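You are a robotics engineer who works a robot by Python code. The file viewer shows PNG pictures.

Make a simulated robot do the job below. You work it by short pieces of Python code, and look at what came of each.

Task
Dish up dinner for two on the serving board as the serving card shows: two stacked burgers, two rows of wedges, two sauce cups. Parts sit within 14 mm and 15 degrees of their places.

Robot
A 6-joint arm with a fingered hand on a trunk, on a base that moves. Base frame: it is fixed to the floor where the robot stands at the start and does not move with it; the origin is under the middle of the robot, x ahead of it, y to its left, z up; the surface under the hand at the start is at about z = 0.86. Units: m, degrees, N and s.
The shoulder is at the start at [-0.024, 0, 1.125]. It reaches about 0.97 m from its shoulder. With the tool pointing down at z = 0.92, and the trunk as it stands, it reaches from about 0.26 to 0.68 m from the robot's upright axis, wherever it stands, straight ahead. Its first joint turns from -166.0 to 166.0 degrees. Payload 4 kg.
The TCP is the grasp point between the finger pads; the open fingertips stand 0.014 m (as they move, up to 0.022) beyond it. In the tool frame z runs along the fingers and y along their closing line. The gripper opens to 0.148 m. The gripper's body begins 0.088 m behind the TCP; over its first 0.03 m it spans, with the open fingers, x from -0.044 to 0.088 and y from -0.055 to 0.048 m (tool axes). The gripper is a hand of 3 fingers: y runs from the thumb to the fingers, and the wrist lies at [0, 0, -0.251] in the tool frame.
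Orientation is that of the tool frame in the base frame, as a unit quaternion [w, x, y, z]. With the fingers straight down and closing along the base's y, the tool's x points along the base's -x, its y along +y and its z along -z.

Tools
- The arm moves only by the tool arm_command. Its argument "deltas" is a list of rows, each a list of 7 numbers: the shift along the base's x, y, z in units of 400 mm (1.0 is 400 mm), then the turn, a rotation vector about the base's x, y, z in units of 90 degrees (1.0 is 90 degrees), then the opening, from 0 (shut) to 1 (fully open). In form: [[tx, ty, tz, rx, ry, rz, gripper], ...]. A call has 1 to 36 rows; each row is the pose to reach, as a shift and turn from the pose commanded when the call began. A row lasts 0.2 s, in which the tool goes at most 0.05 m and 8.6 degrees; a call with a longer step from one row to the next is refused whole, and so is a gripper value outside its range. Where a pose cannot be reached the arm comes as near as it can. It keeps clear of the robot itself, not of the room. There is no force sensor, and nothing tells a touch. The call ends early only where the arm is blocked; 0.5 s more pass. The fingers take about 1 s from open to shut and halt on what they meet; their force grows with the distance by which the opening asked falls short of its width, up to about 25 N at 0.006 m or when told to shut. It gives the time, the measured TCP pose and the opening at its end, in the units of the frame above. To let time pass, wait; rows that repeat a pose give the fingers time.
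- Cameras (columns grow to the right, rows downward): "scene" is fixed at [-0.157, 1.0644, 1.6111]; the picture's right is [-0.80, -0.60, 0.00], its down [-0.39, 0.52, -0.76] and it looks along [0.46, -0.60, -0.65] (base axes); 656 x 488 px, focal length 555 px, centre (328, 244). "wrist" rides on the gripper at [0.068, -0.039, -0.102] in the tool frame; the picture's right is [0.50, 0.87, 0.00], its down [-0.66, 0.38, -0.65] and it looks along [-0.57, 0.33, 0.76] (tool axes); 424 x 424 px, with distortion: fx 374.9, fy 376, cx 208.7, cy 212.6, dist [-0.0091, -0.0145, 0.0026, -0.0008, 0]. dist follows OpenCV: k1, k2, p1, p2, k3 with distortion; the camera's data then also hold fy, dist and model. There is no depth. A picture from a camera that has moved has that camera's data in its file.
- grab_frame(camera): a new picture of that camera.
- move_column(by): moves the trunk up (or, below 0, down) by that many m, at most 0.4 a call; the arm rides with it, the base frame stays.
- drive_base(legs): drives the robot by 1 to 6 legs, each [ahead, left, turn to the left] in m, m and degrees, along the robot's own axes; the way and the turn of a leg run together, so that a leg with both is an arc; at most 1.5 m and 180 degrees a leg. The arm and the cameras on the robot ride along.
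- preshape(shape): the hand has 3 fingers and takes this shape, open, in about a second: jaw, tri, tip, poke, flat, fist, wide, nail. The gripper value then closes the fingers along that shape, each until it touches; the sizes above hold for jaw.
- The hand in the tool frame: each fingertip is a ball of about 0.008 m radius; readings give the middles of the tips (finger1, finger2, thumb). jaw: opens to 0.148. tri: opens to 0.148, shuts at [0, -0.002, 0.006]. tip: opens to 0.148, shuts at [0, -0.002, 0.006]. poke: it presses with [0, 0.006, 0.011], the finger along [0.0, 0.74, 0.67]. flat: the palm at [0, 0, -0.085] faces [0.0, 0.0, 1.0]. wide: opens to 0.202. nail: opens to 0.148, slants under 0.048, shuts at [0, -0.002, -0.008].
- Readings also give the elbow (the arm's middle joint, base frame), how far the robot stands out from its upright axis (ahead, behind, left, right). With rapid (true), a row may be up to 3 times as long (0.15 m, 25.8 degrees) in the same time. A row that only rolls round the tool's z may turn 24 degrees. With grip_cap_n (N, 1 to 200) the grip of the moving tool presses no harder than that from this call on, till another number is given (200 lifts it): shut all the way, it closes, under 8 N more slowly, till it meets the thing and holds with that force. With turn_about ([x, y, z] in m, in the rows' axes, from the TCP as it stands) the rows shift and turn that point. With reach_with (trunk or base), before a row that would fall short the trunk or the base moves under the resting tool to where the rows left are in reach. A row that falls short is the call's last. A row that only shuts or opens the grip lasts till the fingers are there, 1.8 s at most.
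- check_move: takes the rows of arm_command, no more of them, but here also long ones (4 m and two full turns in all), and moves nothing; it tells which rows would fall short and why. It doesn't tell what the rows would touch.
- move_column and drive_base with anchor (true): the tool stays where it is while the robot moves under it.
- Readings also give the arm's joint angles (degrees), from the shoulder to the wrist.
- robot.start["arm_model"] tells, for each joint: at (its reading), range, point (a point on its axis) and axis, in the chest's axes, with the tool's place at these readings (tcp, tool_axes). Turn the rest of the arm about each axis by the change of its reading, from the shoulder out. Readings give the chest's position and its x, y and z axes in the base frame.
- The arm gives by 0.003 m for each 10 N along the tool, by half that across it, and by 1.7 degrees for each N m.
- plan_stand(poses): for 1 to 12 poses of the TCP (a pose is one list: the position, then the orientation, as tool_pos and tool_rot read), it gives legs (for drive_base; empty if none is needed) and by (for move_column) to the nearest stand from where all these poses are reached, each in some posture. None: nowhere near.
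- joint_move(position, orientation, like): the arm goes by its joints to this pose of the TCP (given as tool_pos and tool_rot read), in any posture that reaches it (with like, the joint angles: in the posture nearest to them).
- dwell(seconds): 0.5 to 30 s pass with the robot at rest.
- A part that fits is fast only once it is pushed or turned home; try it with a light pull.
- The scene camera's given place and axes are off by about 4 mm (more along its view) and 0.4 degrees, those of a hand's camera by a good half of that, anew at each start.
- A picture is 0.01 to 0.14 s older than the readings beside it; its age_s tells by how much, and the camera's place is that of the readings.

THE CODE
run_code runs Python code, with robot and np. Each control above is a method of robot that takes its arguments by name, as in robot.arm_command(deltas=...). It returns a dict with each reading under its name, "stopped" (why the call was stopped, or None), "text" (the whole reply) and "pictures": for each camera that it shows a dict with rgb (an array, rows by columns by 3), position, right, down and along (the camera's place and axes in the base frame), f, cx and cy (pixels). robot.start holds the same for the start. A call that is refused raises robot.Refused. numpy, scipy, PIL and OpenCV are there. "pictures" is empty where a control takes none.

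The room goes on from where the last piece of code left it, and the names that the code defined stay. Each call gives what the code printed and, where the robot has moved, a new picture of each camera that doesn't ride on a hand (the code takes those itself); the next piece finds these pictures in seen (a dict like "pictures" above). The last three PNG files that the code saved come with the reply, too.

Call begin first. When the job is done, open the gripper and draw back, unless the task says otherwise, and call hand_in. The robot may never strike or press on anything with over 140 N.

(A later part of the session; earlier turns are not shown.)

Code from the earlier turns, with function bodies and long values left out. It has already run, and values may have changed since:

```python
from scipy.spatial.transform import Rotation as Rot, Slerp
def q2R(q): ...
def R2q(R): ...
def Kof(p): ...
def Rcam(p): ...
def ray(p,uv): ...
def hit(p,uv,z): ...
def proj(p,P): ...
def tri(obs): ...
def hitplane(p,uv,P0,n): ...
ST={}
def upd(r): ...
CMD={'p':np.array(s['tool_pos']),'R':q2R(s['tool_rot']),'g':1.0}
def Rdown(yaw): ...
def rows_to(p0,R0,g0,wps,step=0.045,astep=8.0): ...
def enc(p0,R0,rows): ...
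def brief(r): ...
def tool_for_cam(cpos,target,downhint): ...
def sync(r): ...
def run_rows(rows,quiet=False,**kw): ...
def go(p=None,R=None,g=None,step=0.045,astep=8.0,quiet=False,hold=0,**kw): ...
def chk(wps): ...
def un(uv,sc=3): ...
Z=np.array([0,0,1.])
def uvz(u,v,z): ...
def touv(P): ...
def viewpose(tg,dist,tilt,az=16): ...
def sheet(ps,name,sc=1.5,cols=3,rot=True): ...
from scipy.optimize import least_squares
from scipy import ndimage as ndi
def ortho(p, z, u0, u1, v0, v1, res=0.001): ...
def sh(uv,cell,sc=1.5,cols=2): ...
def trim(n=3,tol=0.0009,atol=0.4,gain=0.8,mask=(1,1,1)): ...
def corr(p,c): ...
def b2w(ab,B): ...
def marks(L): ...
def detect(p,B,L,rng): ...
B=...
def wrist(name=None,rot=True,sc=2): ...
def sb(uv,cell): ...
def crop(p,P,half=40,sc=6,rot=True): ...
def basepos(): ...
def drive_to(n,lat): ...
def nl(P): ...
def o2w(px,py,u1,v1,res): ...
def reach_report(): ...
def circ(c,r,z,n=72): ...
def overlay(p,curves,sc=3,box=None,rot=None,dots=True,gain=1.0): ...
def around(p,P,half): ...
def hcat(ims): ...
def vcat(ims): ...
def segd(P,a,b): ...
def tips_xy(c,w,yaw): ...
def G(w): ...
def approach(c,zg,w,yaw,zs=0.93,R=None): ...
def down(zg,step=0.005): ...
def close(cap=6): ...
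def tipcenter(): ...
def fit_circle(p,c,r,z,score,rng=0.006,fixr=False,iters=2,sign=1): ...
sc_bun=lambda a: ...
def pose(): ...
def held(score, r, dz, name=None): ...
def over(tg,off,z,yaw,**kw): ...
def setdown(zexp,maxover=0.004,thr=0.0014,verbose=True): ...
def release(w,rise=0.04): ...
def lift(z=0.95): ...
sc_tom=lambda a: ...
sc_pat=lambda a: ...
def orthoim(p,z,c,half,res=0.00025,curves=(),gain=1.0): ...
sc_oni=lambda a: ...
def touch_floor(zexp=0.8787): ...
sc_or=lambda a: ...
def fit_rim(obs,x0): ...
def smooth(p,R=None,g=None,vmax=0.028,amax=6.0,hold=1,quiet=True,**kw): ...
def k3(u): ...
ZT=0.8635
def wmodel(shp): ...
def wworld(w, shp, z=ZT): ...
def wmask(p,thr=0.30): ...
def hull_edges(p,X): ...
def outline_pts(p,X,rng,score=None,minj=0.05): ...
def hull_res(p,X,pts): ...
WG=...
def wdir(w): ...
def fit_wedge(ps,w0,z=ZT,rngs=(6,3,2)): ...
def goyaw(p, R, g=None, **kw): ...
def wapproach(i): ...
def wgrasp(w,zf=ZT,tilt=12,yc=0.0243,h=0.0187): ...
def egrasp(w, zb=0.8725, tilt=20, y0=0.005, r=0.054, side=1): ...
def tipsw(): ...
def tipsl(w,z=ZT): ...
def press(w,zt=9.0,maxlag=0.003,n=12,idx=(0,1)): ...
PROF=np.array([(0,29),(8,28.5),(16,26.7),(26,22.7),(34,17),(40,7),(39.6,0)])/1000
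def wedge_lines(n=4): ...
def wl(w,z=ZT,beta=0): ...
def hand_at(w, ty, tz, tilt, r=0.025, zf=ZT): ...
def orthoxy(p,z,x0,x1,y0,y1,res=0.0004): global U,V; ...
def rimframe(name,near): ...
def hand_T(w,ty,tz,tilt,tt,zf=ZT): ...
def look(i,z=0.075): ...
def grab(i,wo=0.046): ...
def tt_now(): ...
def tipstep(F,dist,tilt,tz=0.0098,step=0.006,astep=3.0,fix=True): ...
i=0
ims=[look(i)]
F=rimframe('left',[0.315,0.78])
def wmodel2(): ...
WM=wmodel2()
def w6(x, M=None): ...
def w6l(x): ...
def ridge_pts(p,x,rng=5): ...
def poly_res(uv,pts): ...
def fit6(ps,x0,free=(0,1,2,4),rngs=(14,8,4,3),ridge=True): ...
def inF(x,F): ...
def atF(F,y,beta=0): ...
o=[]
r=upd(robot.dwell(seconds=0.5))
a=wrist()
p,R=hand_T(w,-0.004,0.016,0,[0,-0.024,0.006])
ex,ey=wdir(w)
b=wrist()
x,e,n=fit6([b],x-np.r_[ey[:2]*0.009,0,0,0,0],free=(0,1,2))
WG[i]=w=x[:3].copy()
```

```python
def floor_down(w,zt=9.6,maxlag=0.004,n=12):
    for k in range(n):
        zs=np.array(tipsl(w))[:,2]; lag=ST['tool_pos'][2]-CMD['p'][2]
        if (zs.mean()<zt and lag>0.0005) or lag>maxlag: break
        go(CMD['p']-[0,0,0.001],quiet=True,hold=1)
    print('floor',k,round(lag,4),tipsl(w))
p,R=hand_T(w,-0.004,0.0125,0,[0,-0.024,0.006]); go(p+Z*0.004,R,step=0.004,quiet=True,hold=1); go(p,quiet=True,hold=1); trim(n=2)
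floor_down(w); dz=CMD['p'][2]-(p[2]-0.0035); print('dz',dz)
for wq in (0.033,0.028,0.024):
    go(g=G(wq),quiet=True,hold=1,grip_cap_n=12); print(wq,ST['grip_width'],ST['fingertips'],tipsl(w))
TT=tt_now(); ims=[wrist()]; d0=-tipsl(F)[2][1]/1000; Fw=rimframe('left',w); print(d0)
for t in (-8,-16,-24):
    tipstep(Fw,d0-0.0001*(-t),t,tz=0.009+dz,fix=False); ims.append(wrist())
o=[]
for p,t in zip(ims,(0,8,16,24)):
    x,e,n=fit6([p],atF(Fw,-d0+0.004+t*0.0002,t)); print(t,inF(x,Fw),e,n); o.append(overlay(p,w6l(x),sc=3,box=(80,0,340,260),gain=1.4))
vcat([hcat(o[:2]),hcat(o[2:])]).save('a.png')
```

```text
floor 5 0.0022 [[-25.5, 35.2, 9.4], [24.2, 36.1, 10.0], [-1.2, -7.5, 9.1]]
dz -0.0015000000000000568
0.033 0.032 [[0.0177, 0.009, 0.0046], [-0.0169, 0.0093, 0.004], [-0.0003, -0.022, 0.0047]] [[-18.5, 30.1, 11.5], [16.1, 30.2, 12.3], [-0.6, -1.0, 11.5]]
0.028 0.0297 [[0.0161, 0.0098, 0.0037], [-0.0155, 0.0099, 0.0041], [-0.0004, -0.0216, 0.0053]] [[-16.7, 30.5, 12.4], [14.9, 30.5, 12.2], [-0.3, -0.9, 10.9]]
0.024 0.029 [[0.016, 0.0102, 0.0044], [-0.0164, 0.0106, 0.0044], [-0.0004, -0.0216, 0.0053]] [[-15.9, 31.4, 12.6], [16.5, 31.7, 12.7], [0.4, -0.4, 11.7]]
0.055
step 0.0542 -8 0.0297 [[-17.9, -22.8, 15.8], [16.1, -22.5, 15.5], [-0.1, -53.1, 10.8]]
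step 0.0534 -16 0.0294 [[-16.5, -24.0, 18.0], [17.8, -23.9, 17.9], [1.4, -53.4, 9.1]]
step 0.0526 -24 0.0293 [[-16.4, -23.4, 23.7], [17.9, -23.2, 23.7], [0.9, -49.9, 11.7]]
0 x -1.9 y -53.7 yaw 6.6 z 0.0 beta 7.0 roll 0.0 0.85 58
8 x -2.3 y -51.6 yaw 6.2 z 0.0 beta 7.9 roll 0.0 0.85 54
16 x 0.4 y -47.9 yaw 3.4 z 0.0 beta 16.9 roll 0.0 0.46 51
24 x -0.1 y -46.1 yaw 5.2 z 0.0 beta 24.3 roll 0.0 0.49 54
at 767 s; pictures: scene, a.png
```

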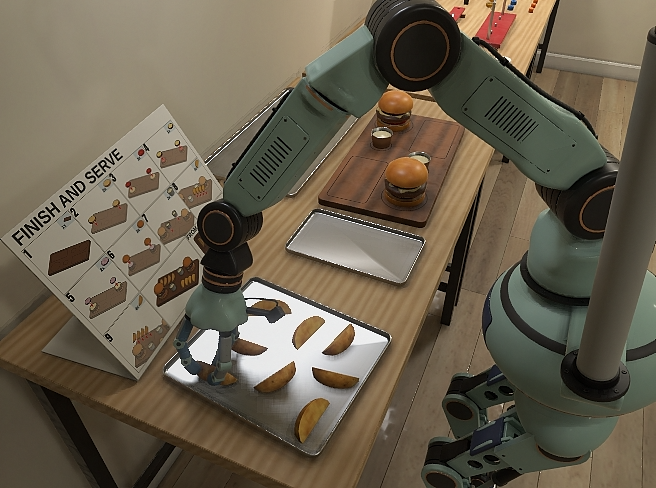

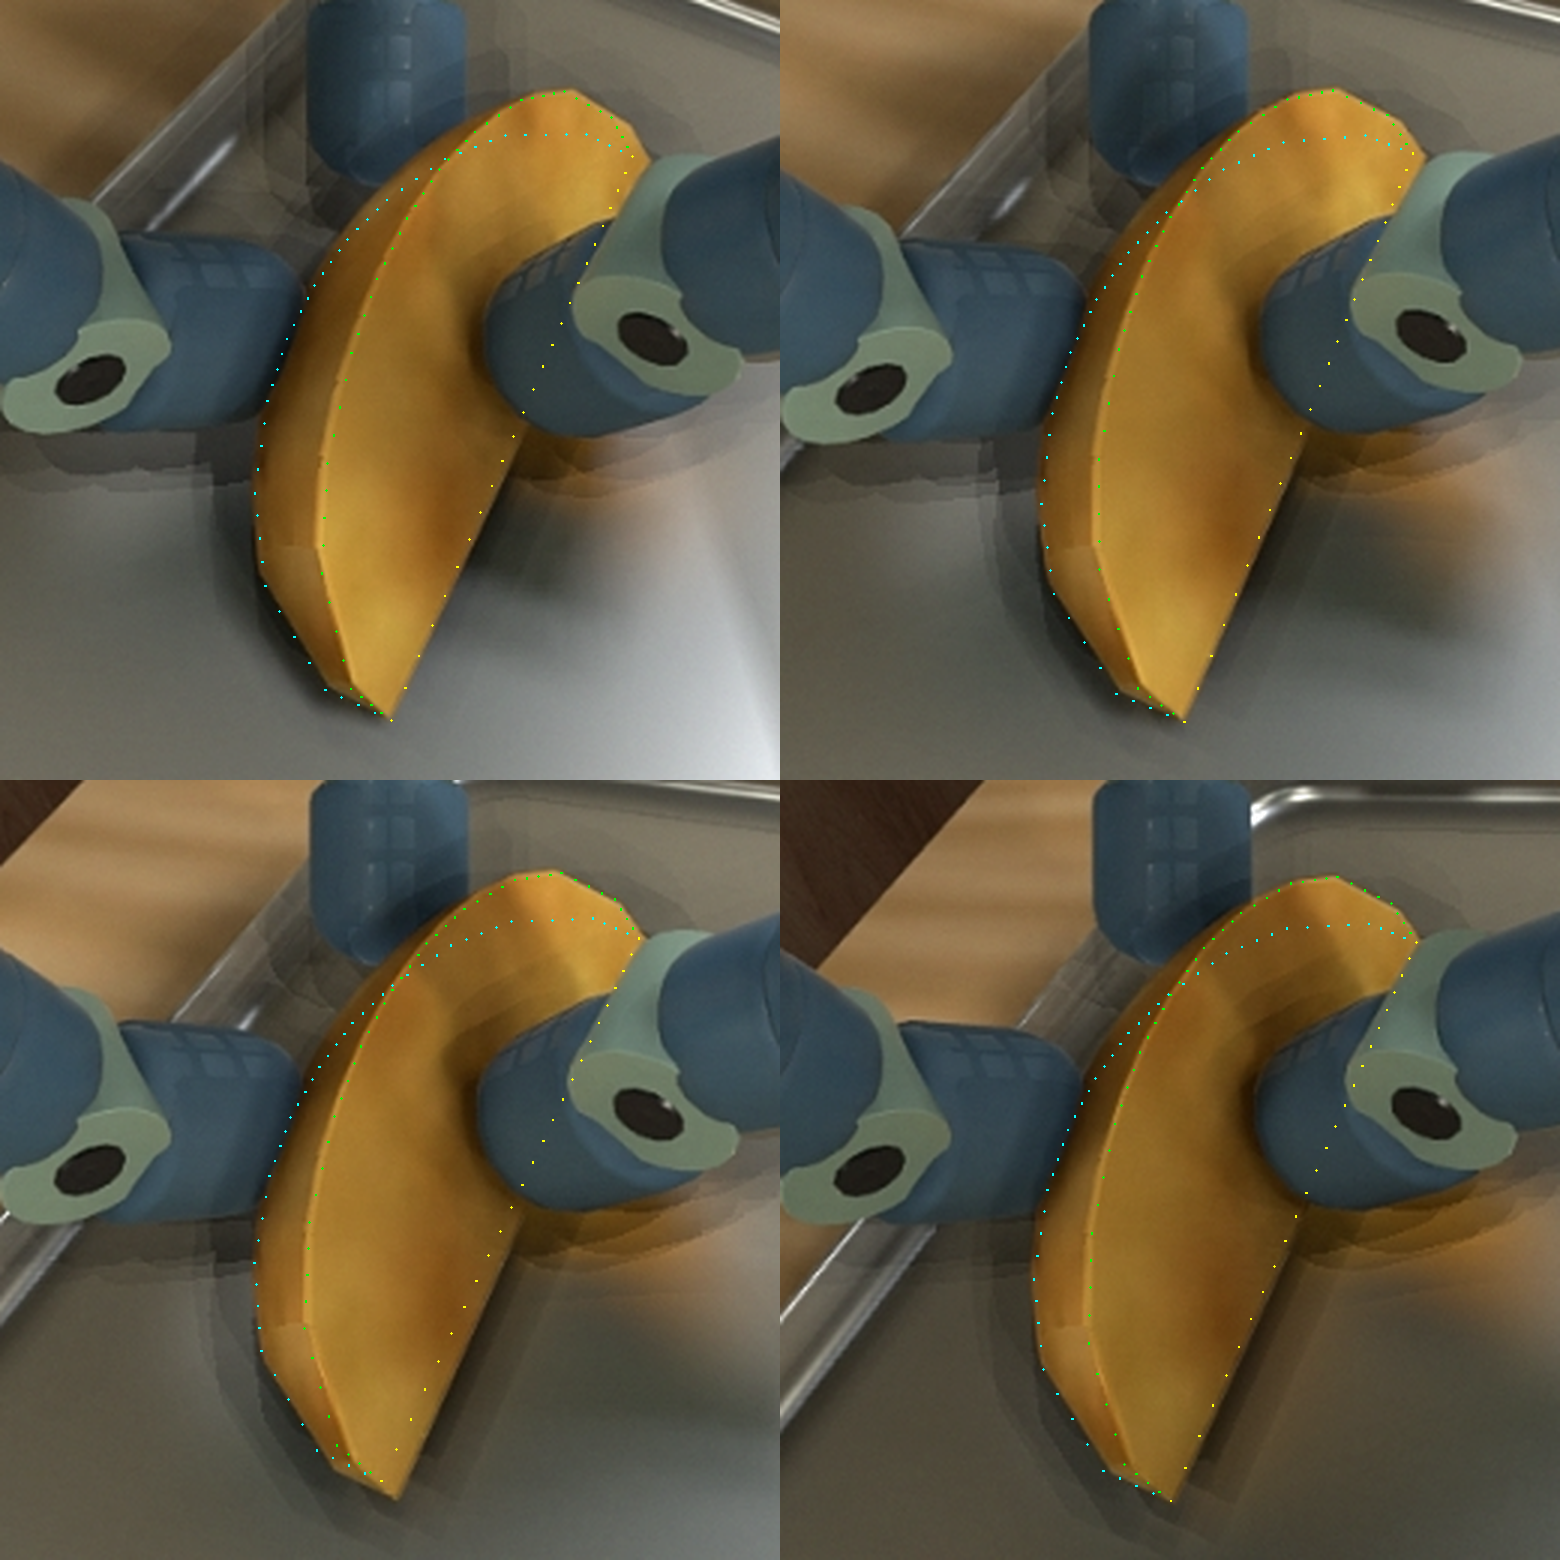

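```python
import inspect
print(tipsl(Fw))
tipstep(Fw,0.044,-28,tz=0.009+dz,fix=False)
tipstep(Fw,0.035,-34,tz=0.009+dz,fix=False)
a=wrist('w.png')
x,e,n=fit6([a],atF(Fw,-0.029,33)+np.array([0,0,4,0,0,0]))
print(inF(x,Fw),e,n)
```

```text
[[-16.4, -23.4, 23.7], [17.9, -23.2, 23.7], [0.9, -49.9, 11.7]]
step 0.044 -28 0.0294 [[-18.3, -17.4, 26.0], [16.0, -17.2, 26.0], [-0.2, -43.5, 12.3]]
step 0.035 -34 0.0294 [[-18.0, -10.6, 28.1], [15.2, -11.4, 28.8], [0.2, -35.0, 11.6]]
x -1.6 y -26.7 yaw 5.8 z 0.0 beta 34.0 roll 0.0 0.7 53
at 768 s; pictures: scene, w.png
```

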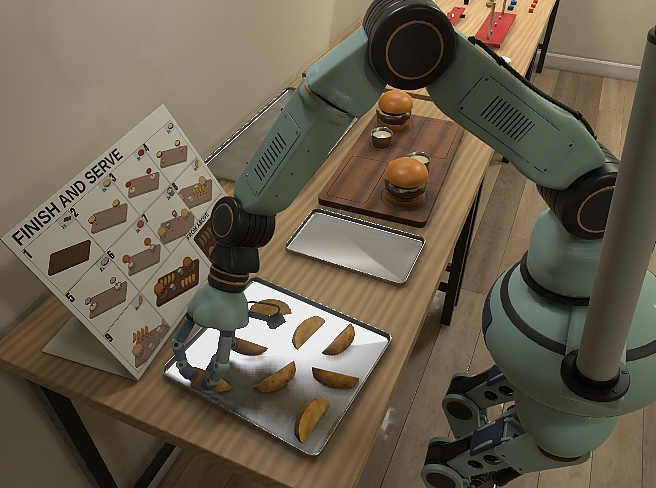

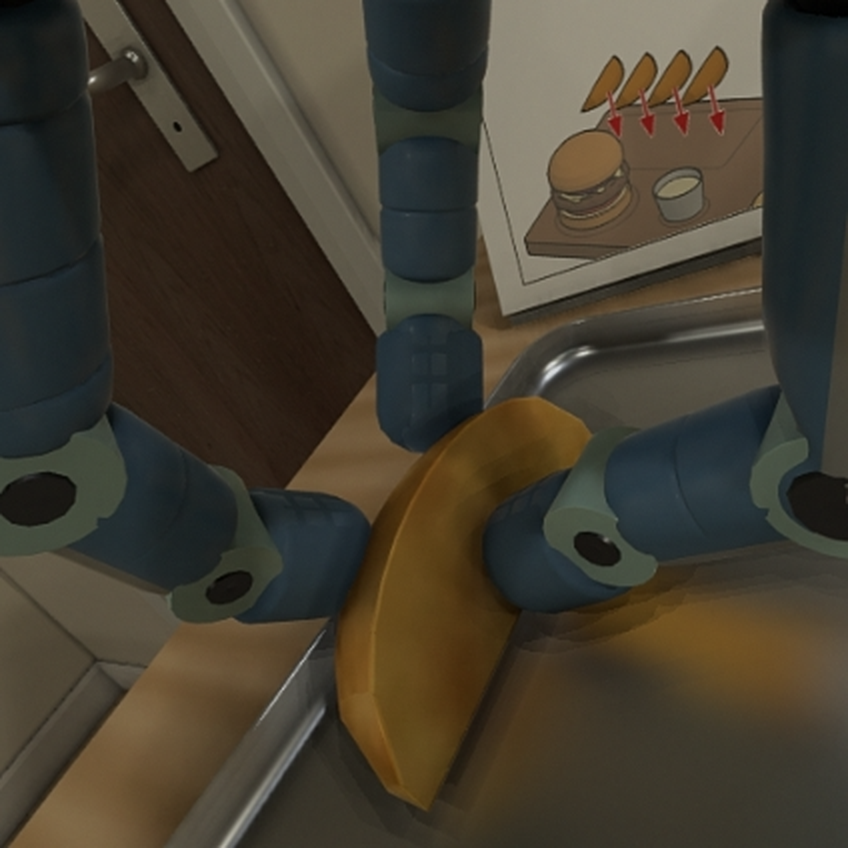

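```python
F2=Fw.copy(); F2[2]-=5
tipstep(F2,0.029,-38,tz=0.009+dz,fix=False)
tipstep(F2,0.0235,-40,tz=0.009+dz,fix=False)
a=wrist('w.png')
x,e,n=fit6([a],atF(Fw,-0.016,40)+np.array([0,0,1,0,0,0]))
print(inF(x,Fw),e,n,tipsl(Fw))
overlay(a,w6l(x),sc=2).save('o.png')
```

```text
step 0.029 -38 0.0289 [[-17.1, -4.2, 29.5], [16.2, -5.5, 29.9], [1.1, -27.5, 11.5]]
step 0.0235 -40 0.0291 [[-18.2, 0.2, 29.7], [15.7, -0.9, 30.9], [-0.4, -21.7, 12.6]]
x -2.4 y -13.6 yaw 0.4 z 0.0 beta 33.8 roll 0.0 0.58 53 [[-18.1, 1.8, 29.7], [15.6, -2.3, 30.9], [-2.3, -21.6, 12.6]]
at 770 s; pictures: scene, w.png, o.png
```

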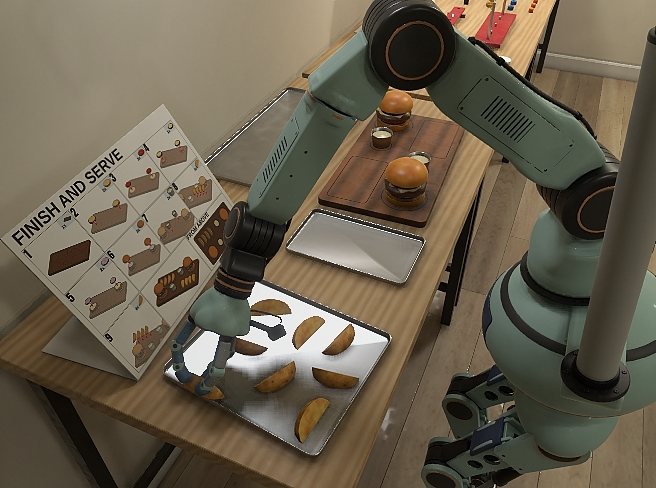

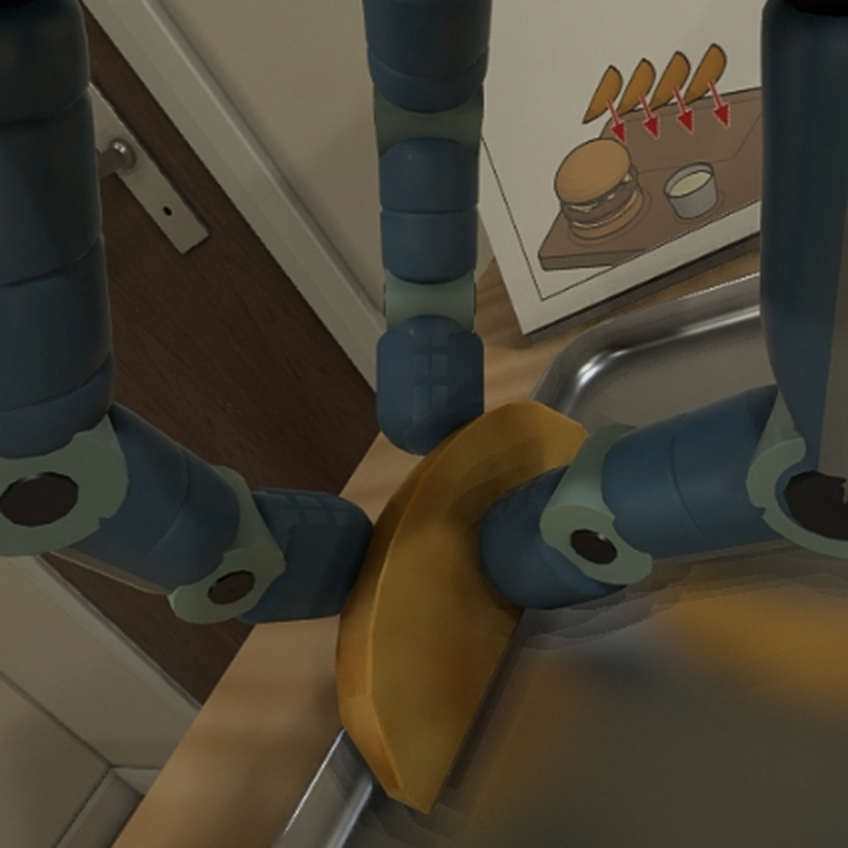

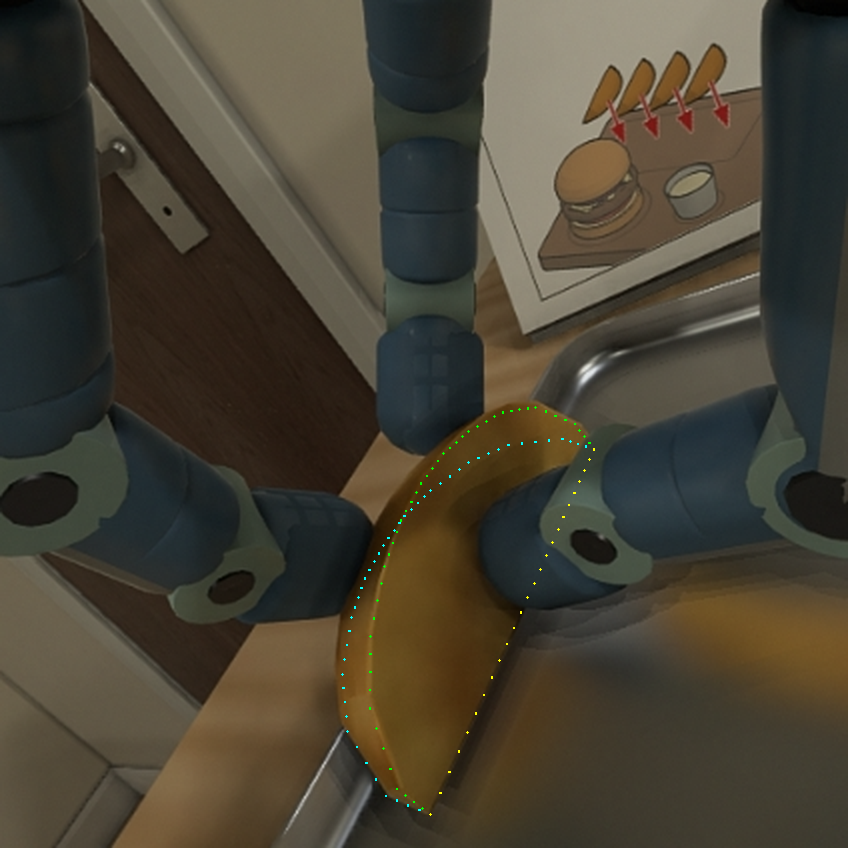

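```python
x2,e,n=fit6([a],x,free=(0,1,2,3,4)); print(inF(x2,Fw),e,n)
go(CMD['p']-[0,0,0.0015],quiet=True,hold=1); print(tipsl(Fw))
go(g=G(0.030),quiet=True,hold=1); go(g=G(0.035),quiet=True,hold=1); print(tipsl(Fw))
go(g=G(0.044),quiet=True,hold=1); print(tipsl(Fw),ST['grip_width'])
a=wrist('w.png')
x,e,n=fit6([a],x)
print(inF(x,Fw),e,n,tipsl(Fw))
overlay(a,w6l(x),sc=2).save('o.png')
```

```text
x -3.1 y -15.3 yaw 0.8 z 1.6 beta 35.3 roll 0.0 0.54 58
[[-16.3, 1.6, 28.3], [17.0, -2.2, 29.4], [-0.4, -20.6, 11.8]]
[[-19.6, 3.7, 28.8], [19.8, 0.3, 30.6], [-0.7, -22.8, 8.1]]
[[-26.4, 7.3, 33.4], [25.2, 3.6, 33.7], [-2.4, -28.3, 8.8]] 0.0439
x -2.0 y -12.9 yaw -0.3 z 0.0 beta 32.2 roll 0.0 0.53 53 [[-26.4, 7.3, 33.4], [25.2, 3.6, 33.7], [-2.4, -28.3, 8.8]]
at 774 s; pictures: scene, w.png, o.png
```

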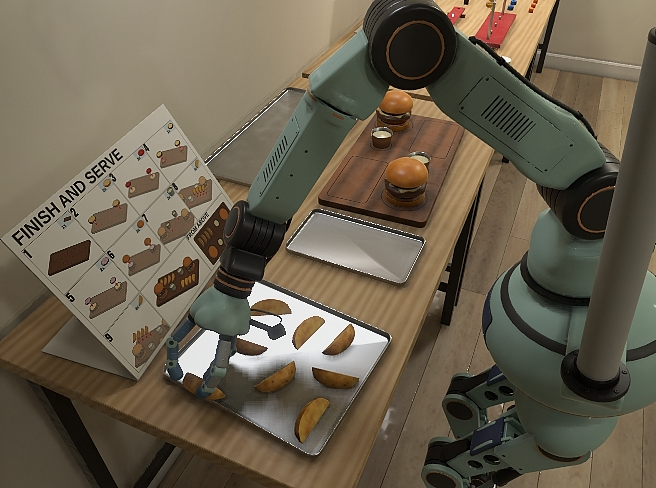

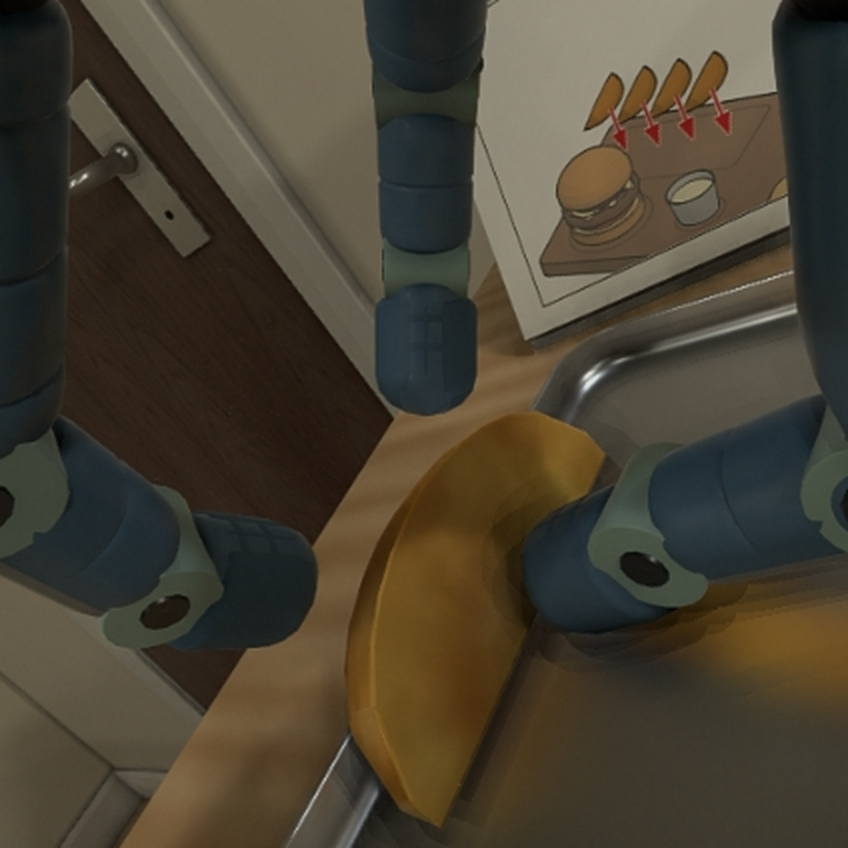

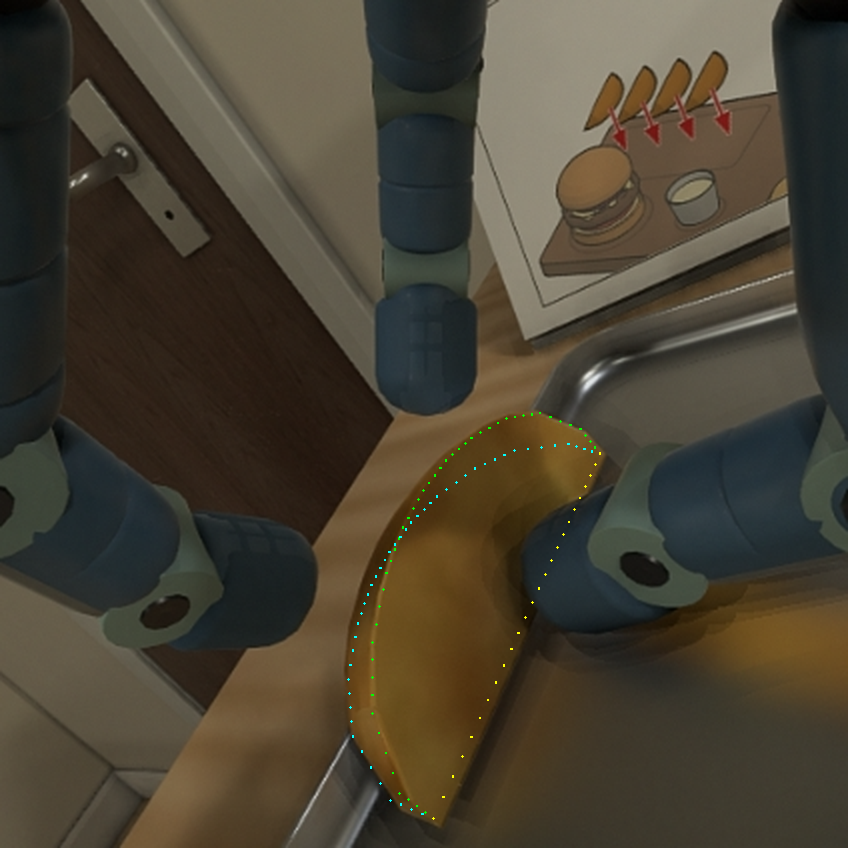

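```python
Fx=Fw.copy(); Fx[:2]+=wdir(Fw)[0][:2]*(-0.002)
go(CMD['p']+[0,0,0.003],g=G(0.050),quiet=True,hold=1); print(tipsl(Fw))
TT=tt_now(); print(TT)
for tl,tz in [(-28,0.012),(-14,0.0135),(0,0.0135)]:
    tipstep(Fx,0.0288,tl,tz=tz,fix=(tl==0),astep=6)
a=wrist('w.png')
x,e,n=fit6([a],x)
print(inF(x,Fw),e,n,tipsl(Fw))
x2,e,n=fit6([a],x,free=(0,1,2,3,4)); print(inF(x2,Fw),e,n)
overlay(a,w6l(x),sc=2).save('o.png')
```

```text
[[-27.8, 9.8, 37.4], [29.1, 5.7, 38.4], [-2.5, -30.3, 8.6]]
[ 0.     -0.0319  0.006 ]
step 0.0288 -28 0.0519 [[-28.8, 12.2, 37.2], [28.2, 13.1, 37.9], [0.4, -36.0, 11.3]]
step 0.0288 -14 0.0508 [[-27.9, 17.3, 26.2], [29.1, 18.7, 27.2], [1.8, -30.2, 15.3]]
step 0.0288 0 0.0508 [[-29.8, 18.9, 11.9], [27.2, 20.3, 12.7], [-0.4, -29.9, 12.6]]
x -3.2 y -17.0 yaw 0.3 z 0.0 beta 5.9 roll 0.0 0.57 43 [[-31.8, 18.9, 11.9], [25.2, 20.3, 12.7], [-2.4, -29.9, 12.6]]
x -4.2 y -18.1 yaw 0.3 z 7.0 beta -33.5 roll 0.0 0.52 47
at 779 s; pictures: scene, w.png, o.png
```

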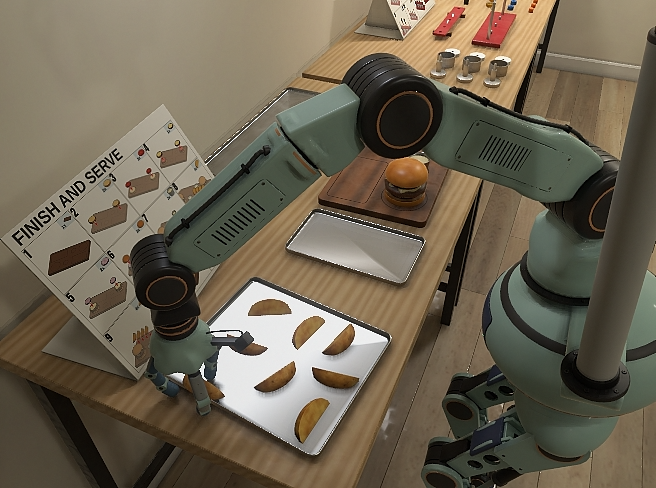

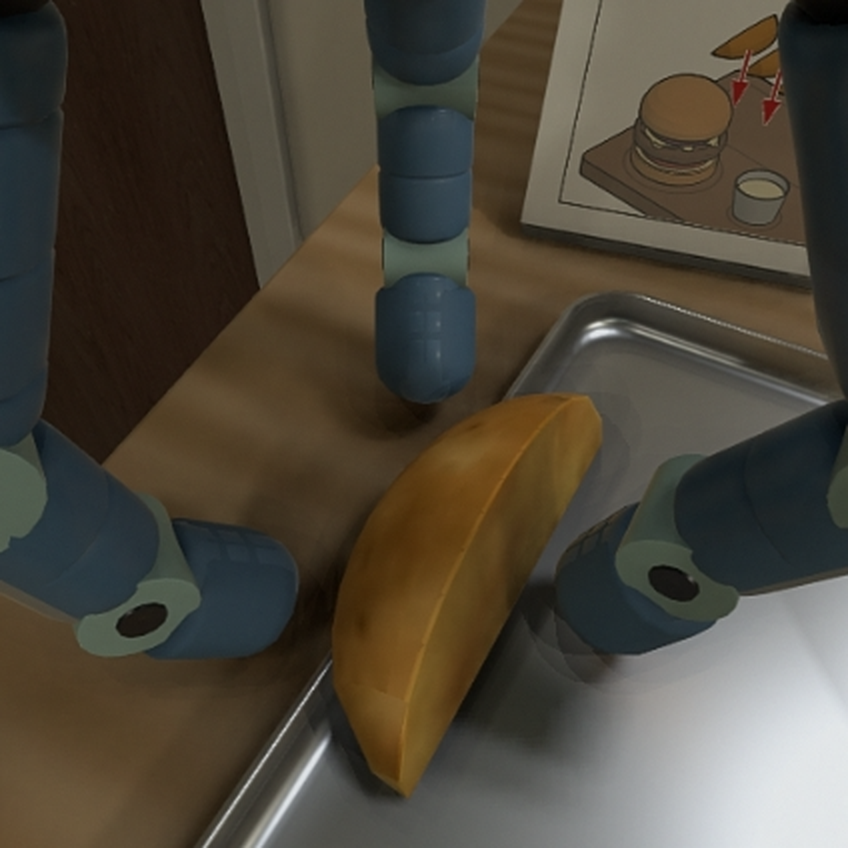

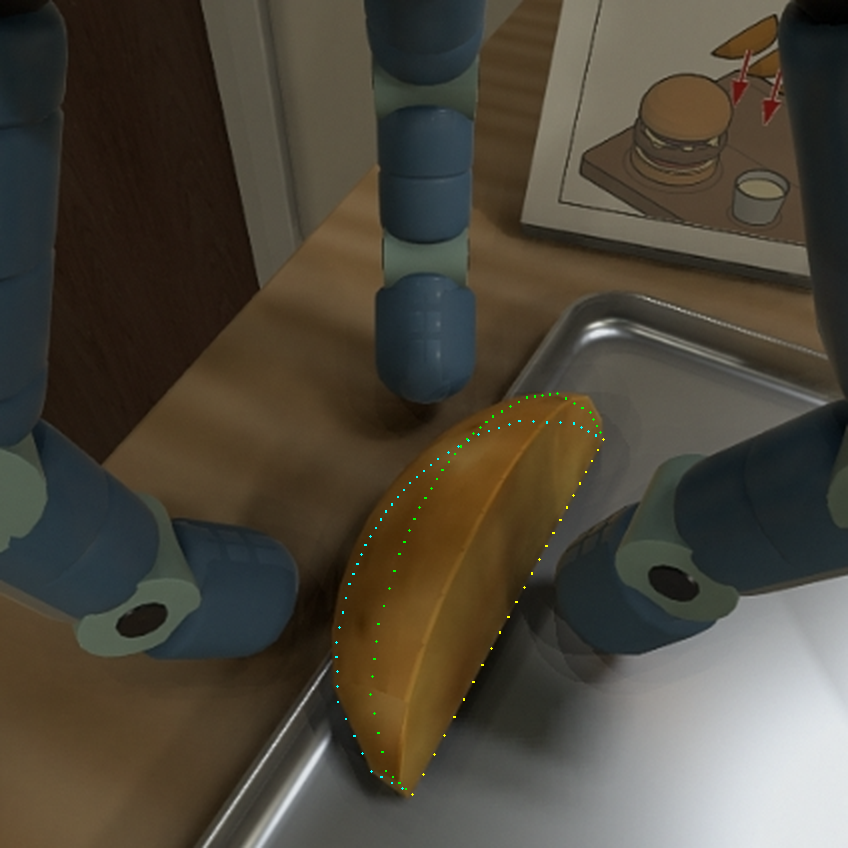

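```python
go(CMD['p']+[0,0,0.001],quiet=True,hold=1)
for w in (0.040,0.033,0.027):
    go(g=G(w),quiet=True,hold=1,grip_cap_n=8); print(w,ST['grip_width'],tipsl(Fw))
a=wrist()
go(CMD['p']+[0,0,0.015],step=0.004,quiet=True,hold=1); print(ST['grip_width'],tipsl(Fw))
b=wrist()
hcat([overlay(a,[],sc=2),overlay(b,[],sc=2)]).save('o.png')
```

```text
0.04 0.0395 [[-27.5, 18.6, 13.6], [19.9, 18.5, 13.7], [-3.3, -23.6, 13.4]]
0.033 0.0319 [[-19.0, 14.0, 17.2], [15.0, 13.8, 16.1], [-1.7, -19.0, 15.4]]
0.027 0.0301 [[-17.6, 13.4, 17.2], [12.6, 14.3, 16.6], [-2.0, -18.3, 15.7]]
0.0296 [[-17.2, 13.3, 30.2], [12.3, 12.6, 29.9], [-2.3, -17.6, 29.2]]
at 784 s; pictures: scene, o.png
```

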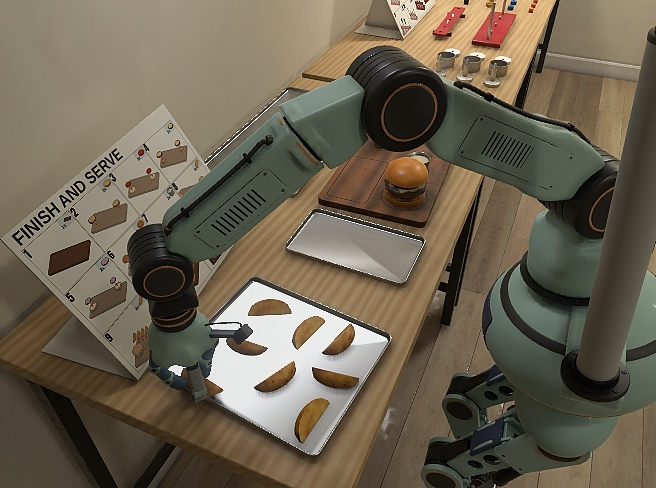

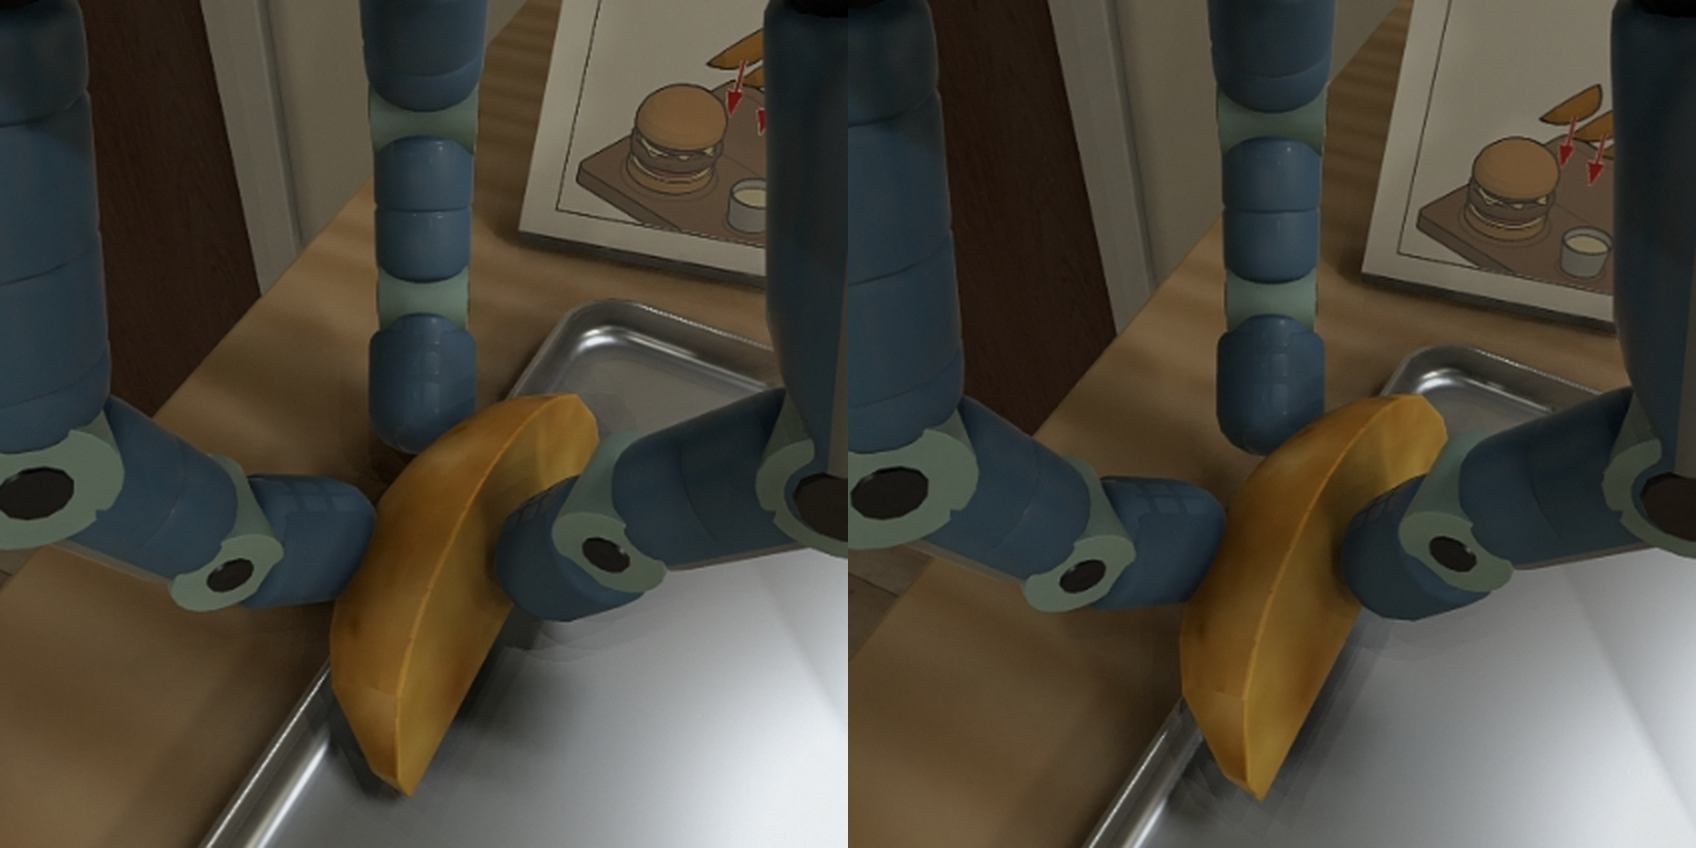

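```python
go(CMD['p']-wdir(Fw)[1]*0.03,step=0.01,quiet=True,hold=1)
a=wrist(); print(ST['grip_width'],ST['fingertips'])
upd(robot.dwell(seconds=8))
b=wrist(); print(ST['grip_width'],ST['fingertips'])
hcat([overlay(a,[],sc=2),overlay(b,[],sc=2)]).save('o.png')
```

```text
0.0292 [[0.0148, 0.009, 0.004], [-0.0147, 0.0083, 0.0043], [-0.0001, -0.0219, 0.005]]
0.0291 [[0.0164, 0.0086, 0.0055], [-0.0165, 0.0092, 0.0042], [0.0, -0.0211, 0.0053]]
at 793 s; pictures: scene, o.png
```

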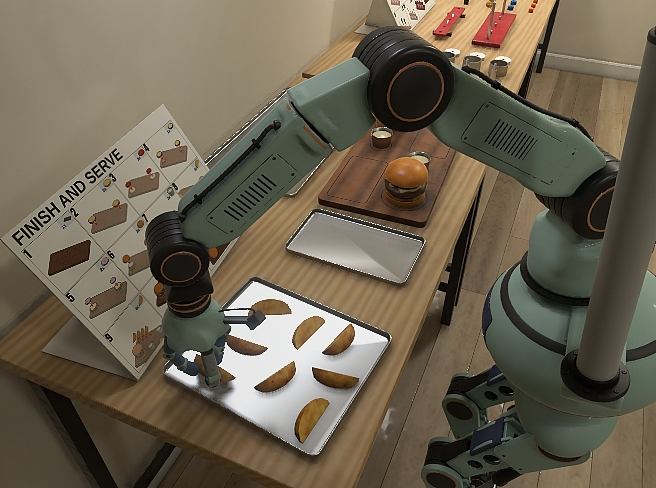

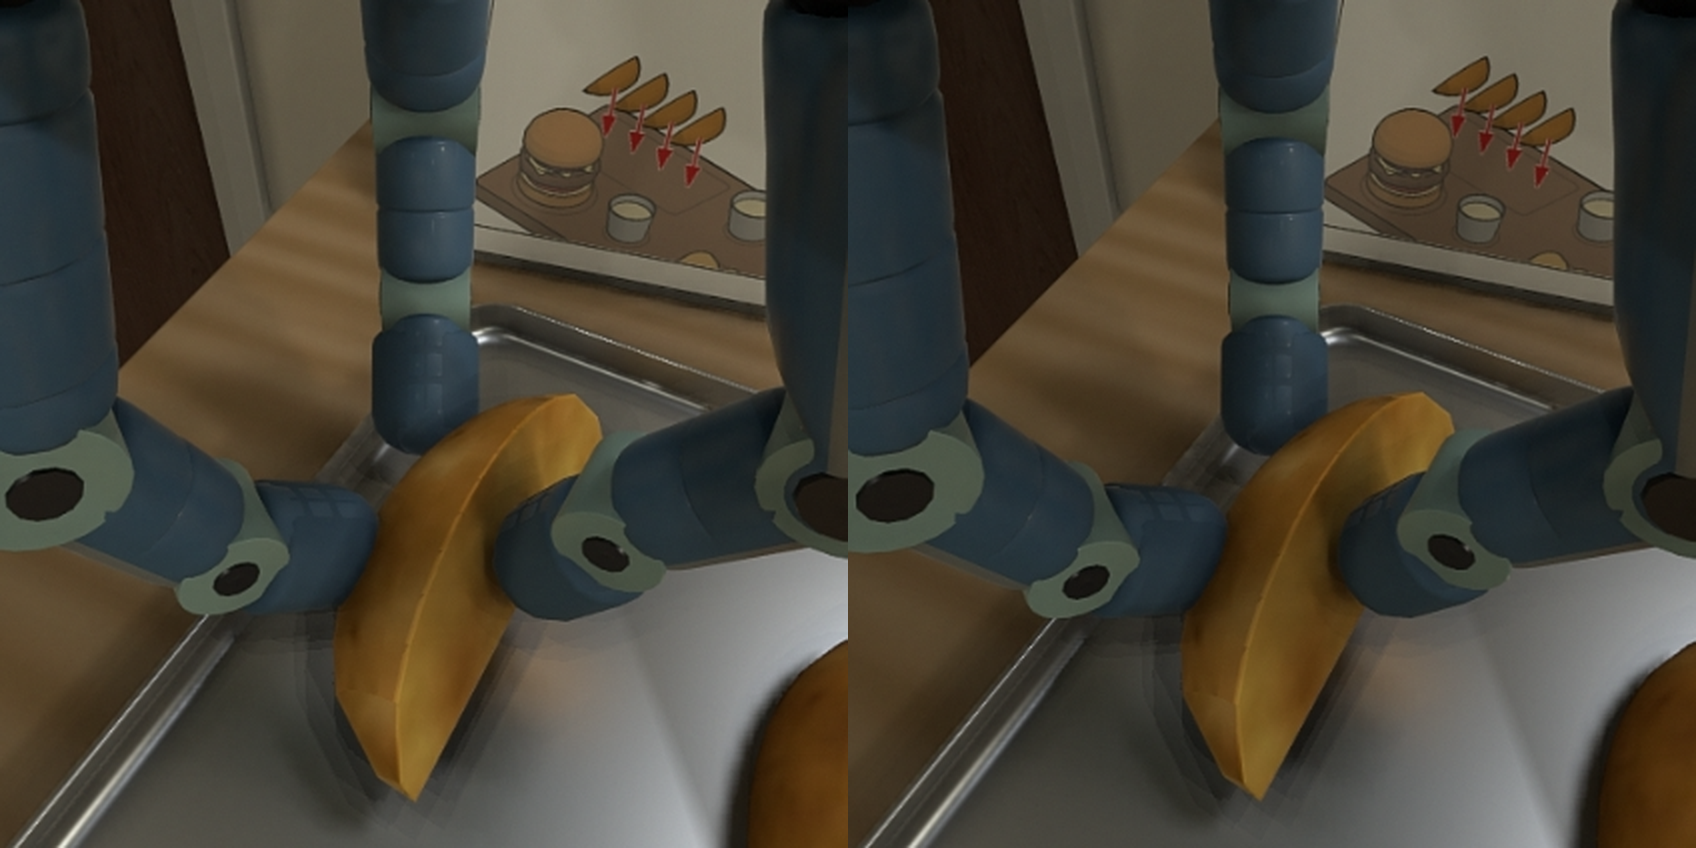

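```python
def hyaw():
    v=q2R(ST['tool_rot']).apply([0,1,0]); return np.degrees(np.arctan2(v[1],v[0]))
def inhand(pic,beta=35):
    T=tipsw(); d=hyaw(); ey=wdir([0,0,d])[1]; th=T[2]
    x0=np.r_[(th+ey*0.002)[:2],d,th[2]-0.0155,beta,0]
    x,e,n=fit6([pic],x0,free=(0,1,2),rngs=(16,10,5),ridge=False)
    x,e,n=fit6([pic],x,free=(0,1,2,3,4),rngs=(8,4,3))
    Fh=np.r_[np.array(ST['tool_pos'][:2]),d]; ex,ey=wdir(Fh); dd=np.r_[x[:2],x[3]]-np.array(ST['tool_pos'])
    rel=np.array([dd@ex,dd@ey,dd[2],x[2]-d,x[4]]); print('inhand',np.round(rel[:3]*1000,1),np.round(rel[3:],1),e,n)
    return x,rel
x,rel=inhand(b)
overlay(b,w6l(x),sc=2).save('o.png')
AS=[0.0717,0.1137,0.1554,0.1975]
TG=[np.r_[b2w([(s*a_,-s*0.062)],B)[0][:2],105.35 if s>0 else -74.65] for s in (1,-1) for a_ in AS]
print(np.array(TG))
def placepose(k,rel,zb=B[3]):
    t=TG[k]; d=t[2]-rel[3]; ex,ey=wdir([0,0,d])
    return np.r_[t[:2],zb]-ex*rel[0]-ey*rel[1]-Z*rel[2],Rdown(d-90)
p,R=placepose(0,rel); print(p)
print(chk([(CMD['p']*[1,1,0]+Z*1.02,CMD['R']),([0.38,0.35,1.02],R),([0.41,0.04,1.02],R),(p*[1,1,0]+Z*1.0,R),(p,R)]))
```

```text
inhand [ -1.9 -19.2 -17.8] [ 0.4 19.2] 0.58 65
[[  0.3718  -0.0618 105.35  ]
 [  0.3829  -0.1023 105.35  ]
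 [  0.394   -0.1426 105.35  ]
 [  0.4051  -0.1832 105.35  ]
 [  0.4534   0.1093 -74.65  ]
 [  0.4423   0.1498 -74.65  ]
 [  0.4313   0.19   -74.65  ]
 [  0.4201   0.2306 -74.65  ]]
[ 0.3687 -0.0428  0.8955]
every row is in reach
at 793 s; pictures: scene, o.png
```

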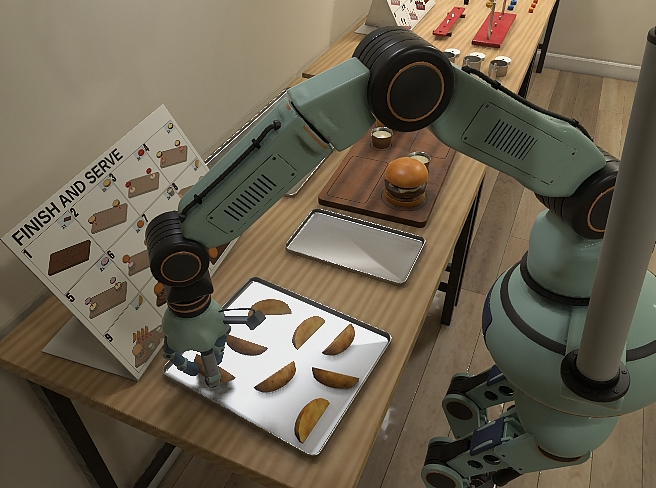

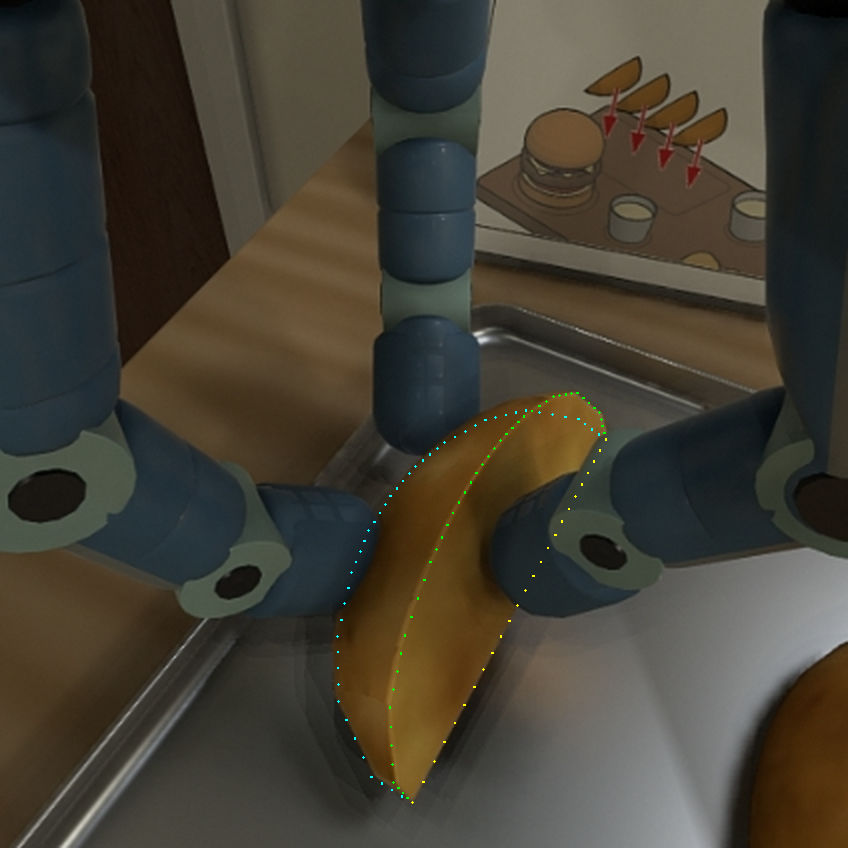

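```python
def path(wps,vmax=0.026,amax=6.0):
    # one smooth run through waypoints [(p,R),...]
    P=[CMD['p']]+[np.array(w[0],float) for w in wps]; Rs=[CMD['R']]+[w[1] for w in wps]
    L=[max(np.linalg.norm(P[i+1]-P[i])/vmax,np.degrees((Rs[i+1]*Rs[i].inv()).magnitude())/amax,1e-6) for i in range(len(wps))]
    S=np.r_[0,np.cumsum(L)]; tot=S[-1]; ra=3; n=int(np.ceil(tot))+ra
    v=np.minimum(np.minimum(np.arange(1,n+1),np.arange(n,0,-1))/(ra+1),1); s=np.cumsum(v)/v.sum()*tot
    rows=[]
    for t in s:
        i=min(np.searchsorted(S,t,'right')-1,len(L)-1); u=min((t-S[i])/L[i],1)
        rows.append((P[i]+(P[i+1]-P[i])*u,Rot.from_rotvec((Rs[i+1]*Rs[i].inv()).as_rotvec()*u)*Rs[i],CMD['g']))
    return run_rows(rows+[rows[-1]],True)
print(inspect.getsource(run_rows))
path([(CMD['p']*[1,1,0]+Z*0.935,CMD['R']),([0.37,0.50,0.94],R),([0.42,0.32,0.985],R)])
a=wrist(); x,rel2=inhand(a,19); print(ST['grip_width'])
assert abs(rel2[2]-rel[2])<0.003
path([([0.43,0.16,0.985],R),([0.41,0.03,0.985],R),(p*[1,1,0]+Z*0.985,R),(p+Z*0.02,R)]); trim()
a=wrist(); x,rel=inhand(a,19); print(ST['grip_width'],ST['joint angles'])
overlay(a,w6l(x)+w6l(np.r_[TG[0],B[3],0,0])[1:],sc=2).save('o.png')
```

```text
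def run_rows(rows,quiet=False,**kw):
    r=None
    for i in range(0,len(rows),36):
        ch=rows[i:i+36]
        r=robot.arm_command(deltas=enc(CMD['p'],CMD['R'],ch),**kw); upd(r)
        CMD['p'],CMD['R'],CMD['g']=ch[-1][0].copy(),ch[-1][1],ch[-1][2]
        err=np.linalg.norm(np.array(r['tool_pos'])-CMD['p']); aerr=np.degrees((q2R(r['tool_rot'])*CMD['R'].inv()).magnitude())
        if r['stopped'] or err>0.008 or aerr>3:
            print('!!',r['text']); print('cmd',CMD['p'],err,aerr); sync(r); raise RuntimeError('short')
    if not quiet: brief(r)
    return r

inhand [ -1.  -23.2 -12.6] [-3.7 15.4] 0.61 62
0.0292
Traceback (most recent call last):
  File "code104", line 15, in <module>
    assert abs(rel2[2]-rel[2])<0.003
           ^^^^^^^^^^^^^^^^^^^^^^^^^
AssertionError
at 798 s; pictures: scene
```

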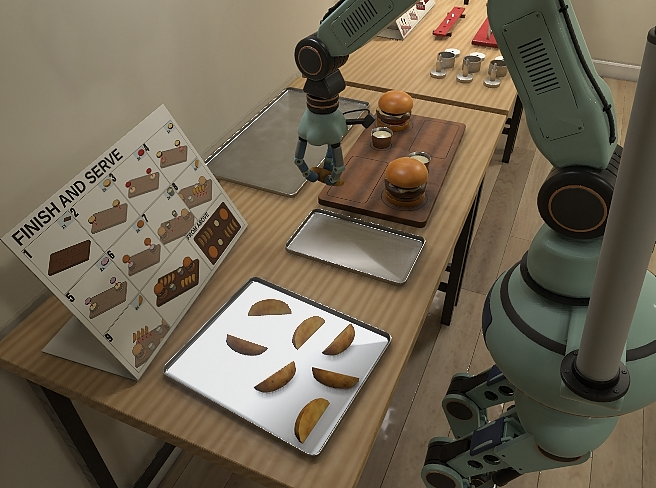

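```python
hcat([overlay(b,[],sc=2),overlay(a,w6l(x),sc=2)]).save('o.png')
```

```text
at 798 s; pictures: o.png
```

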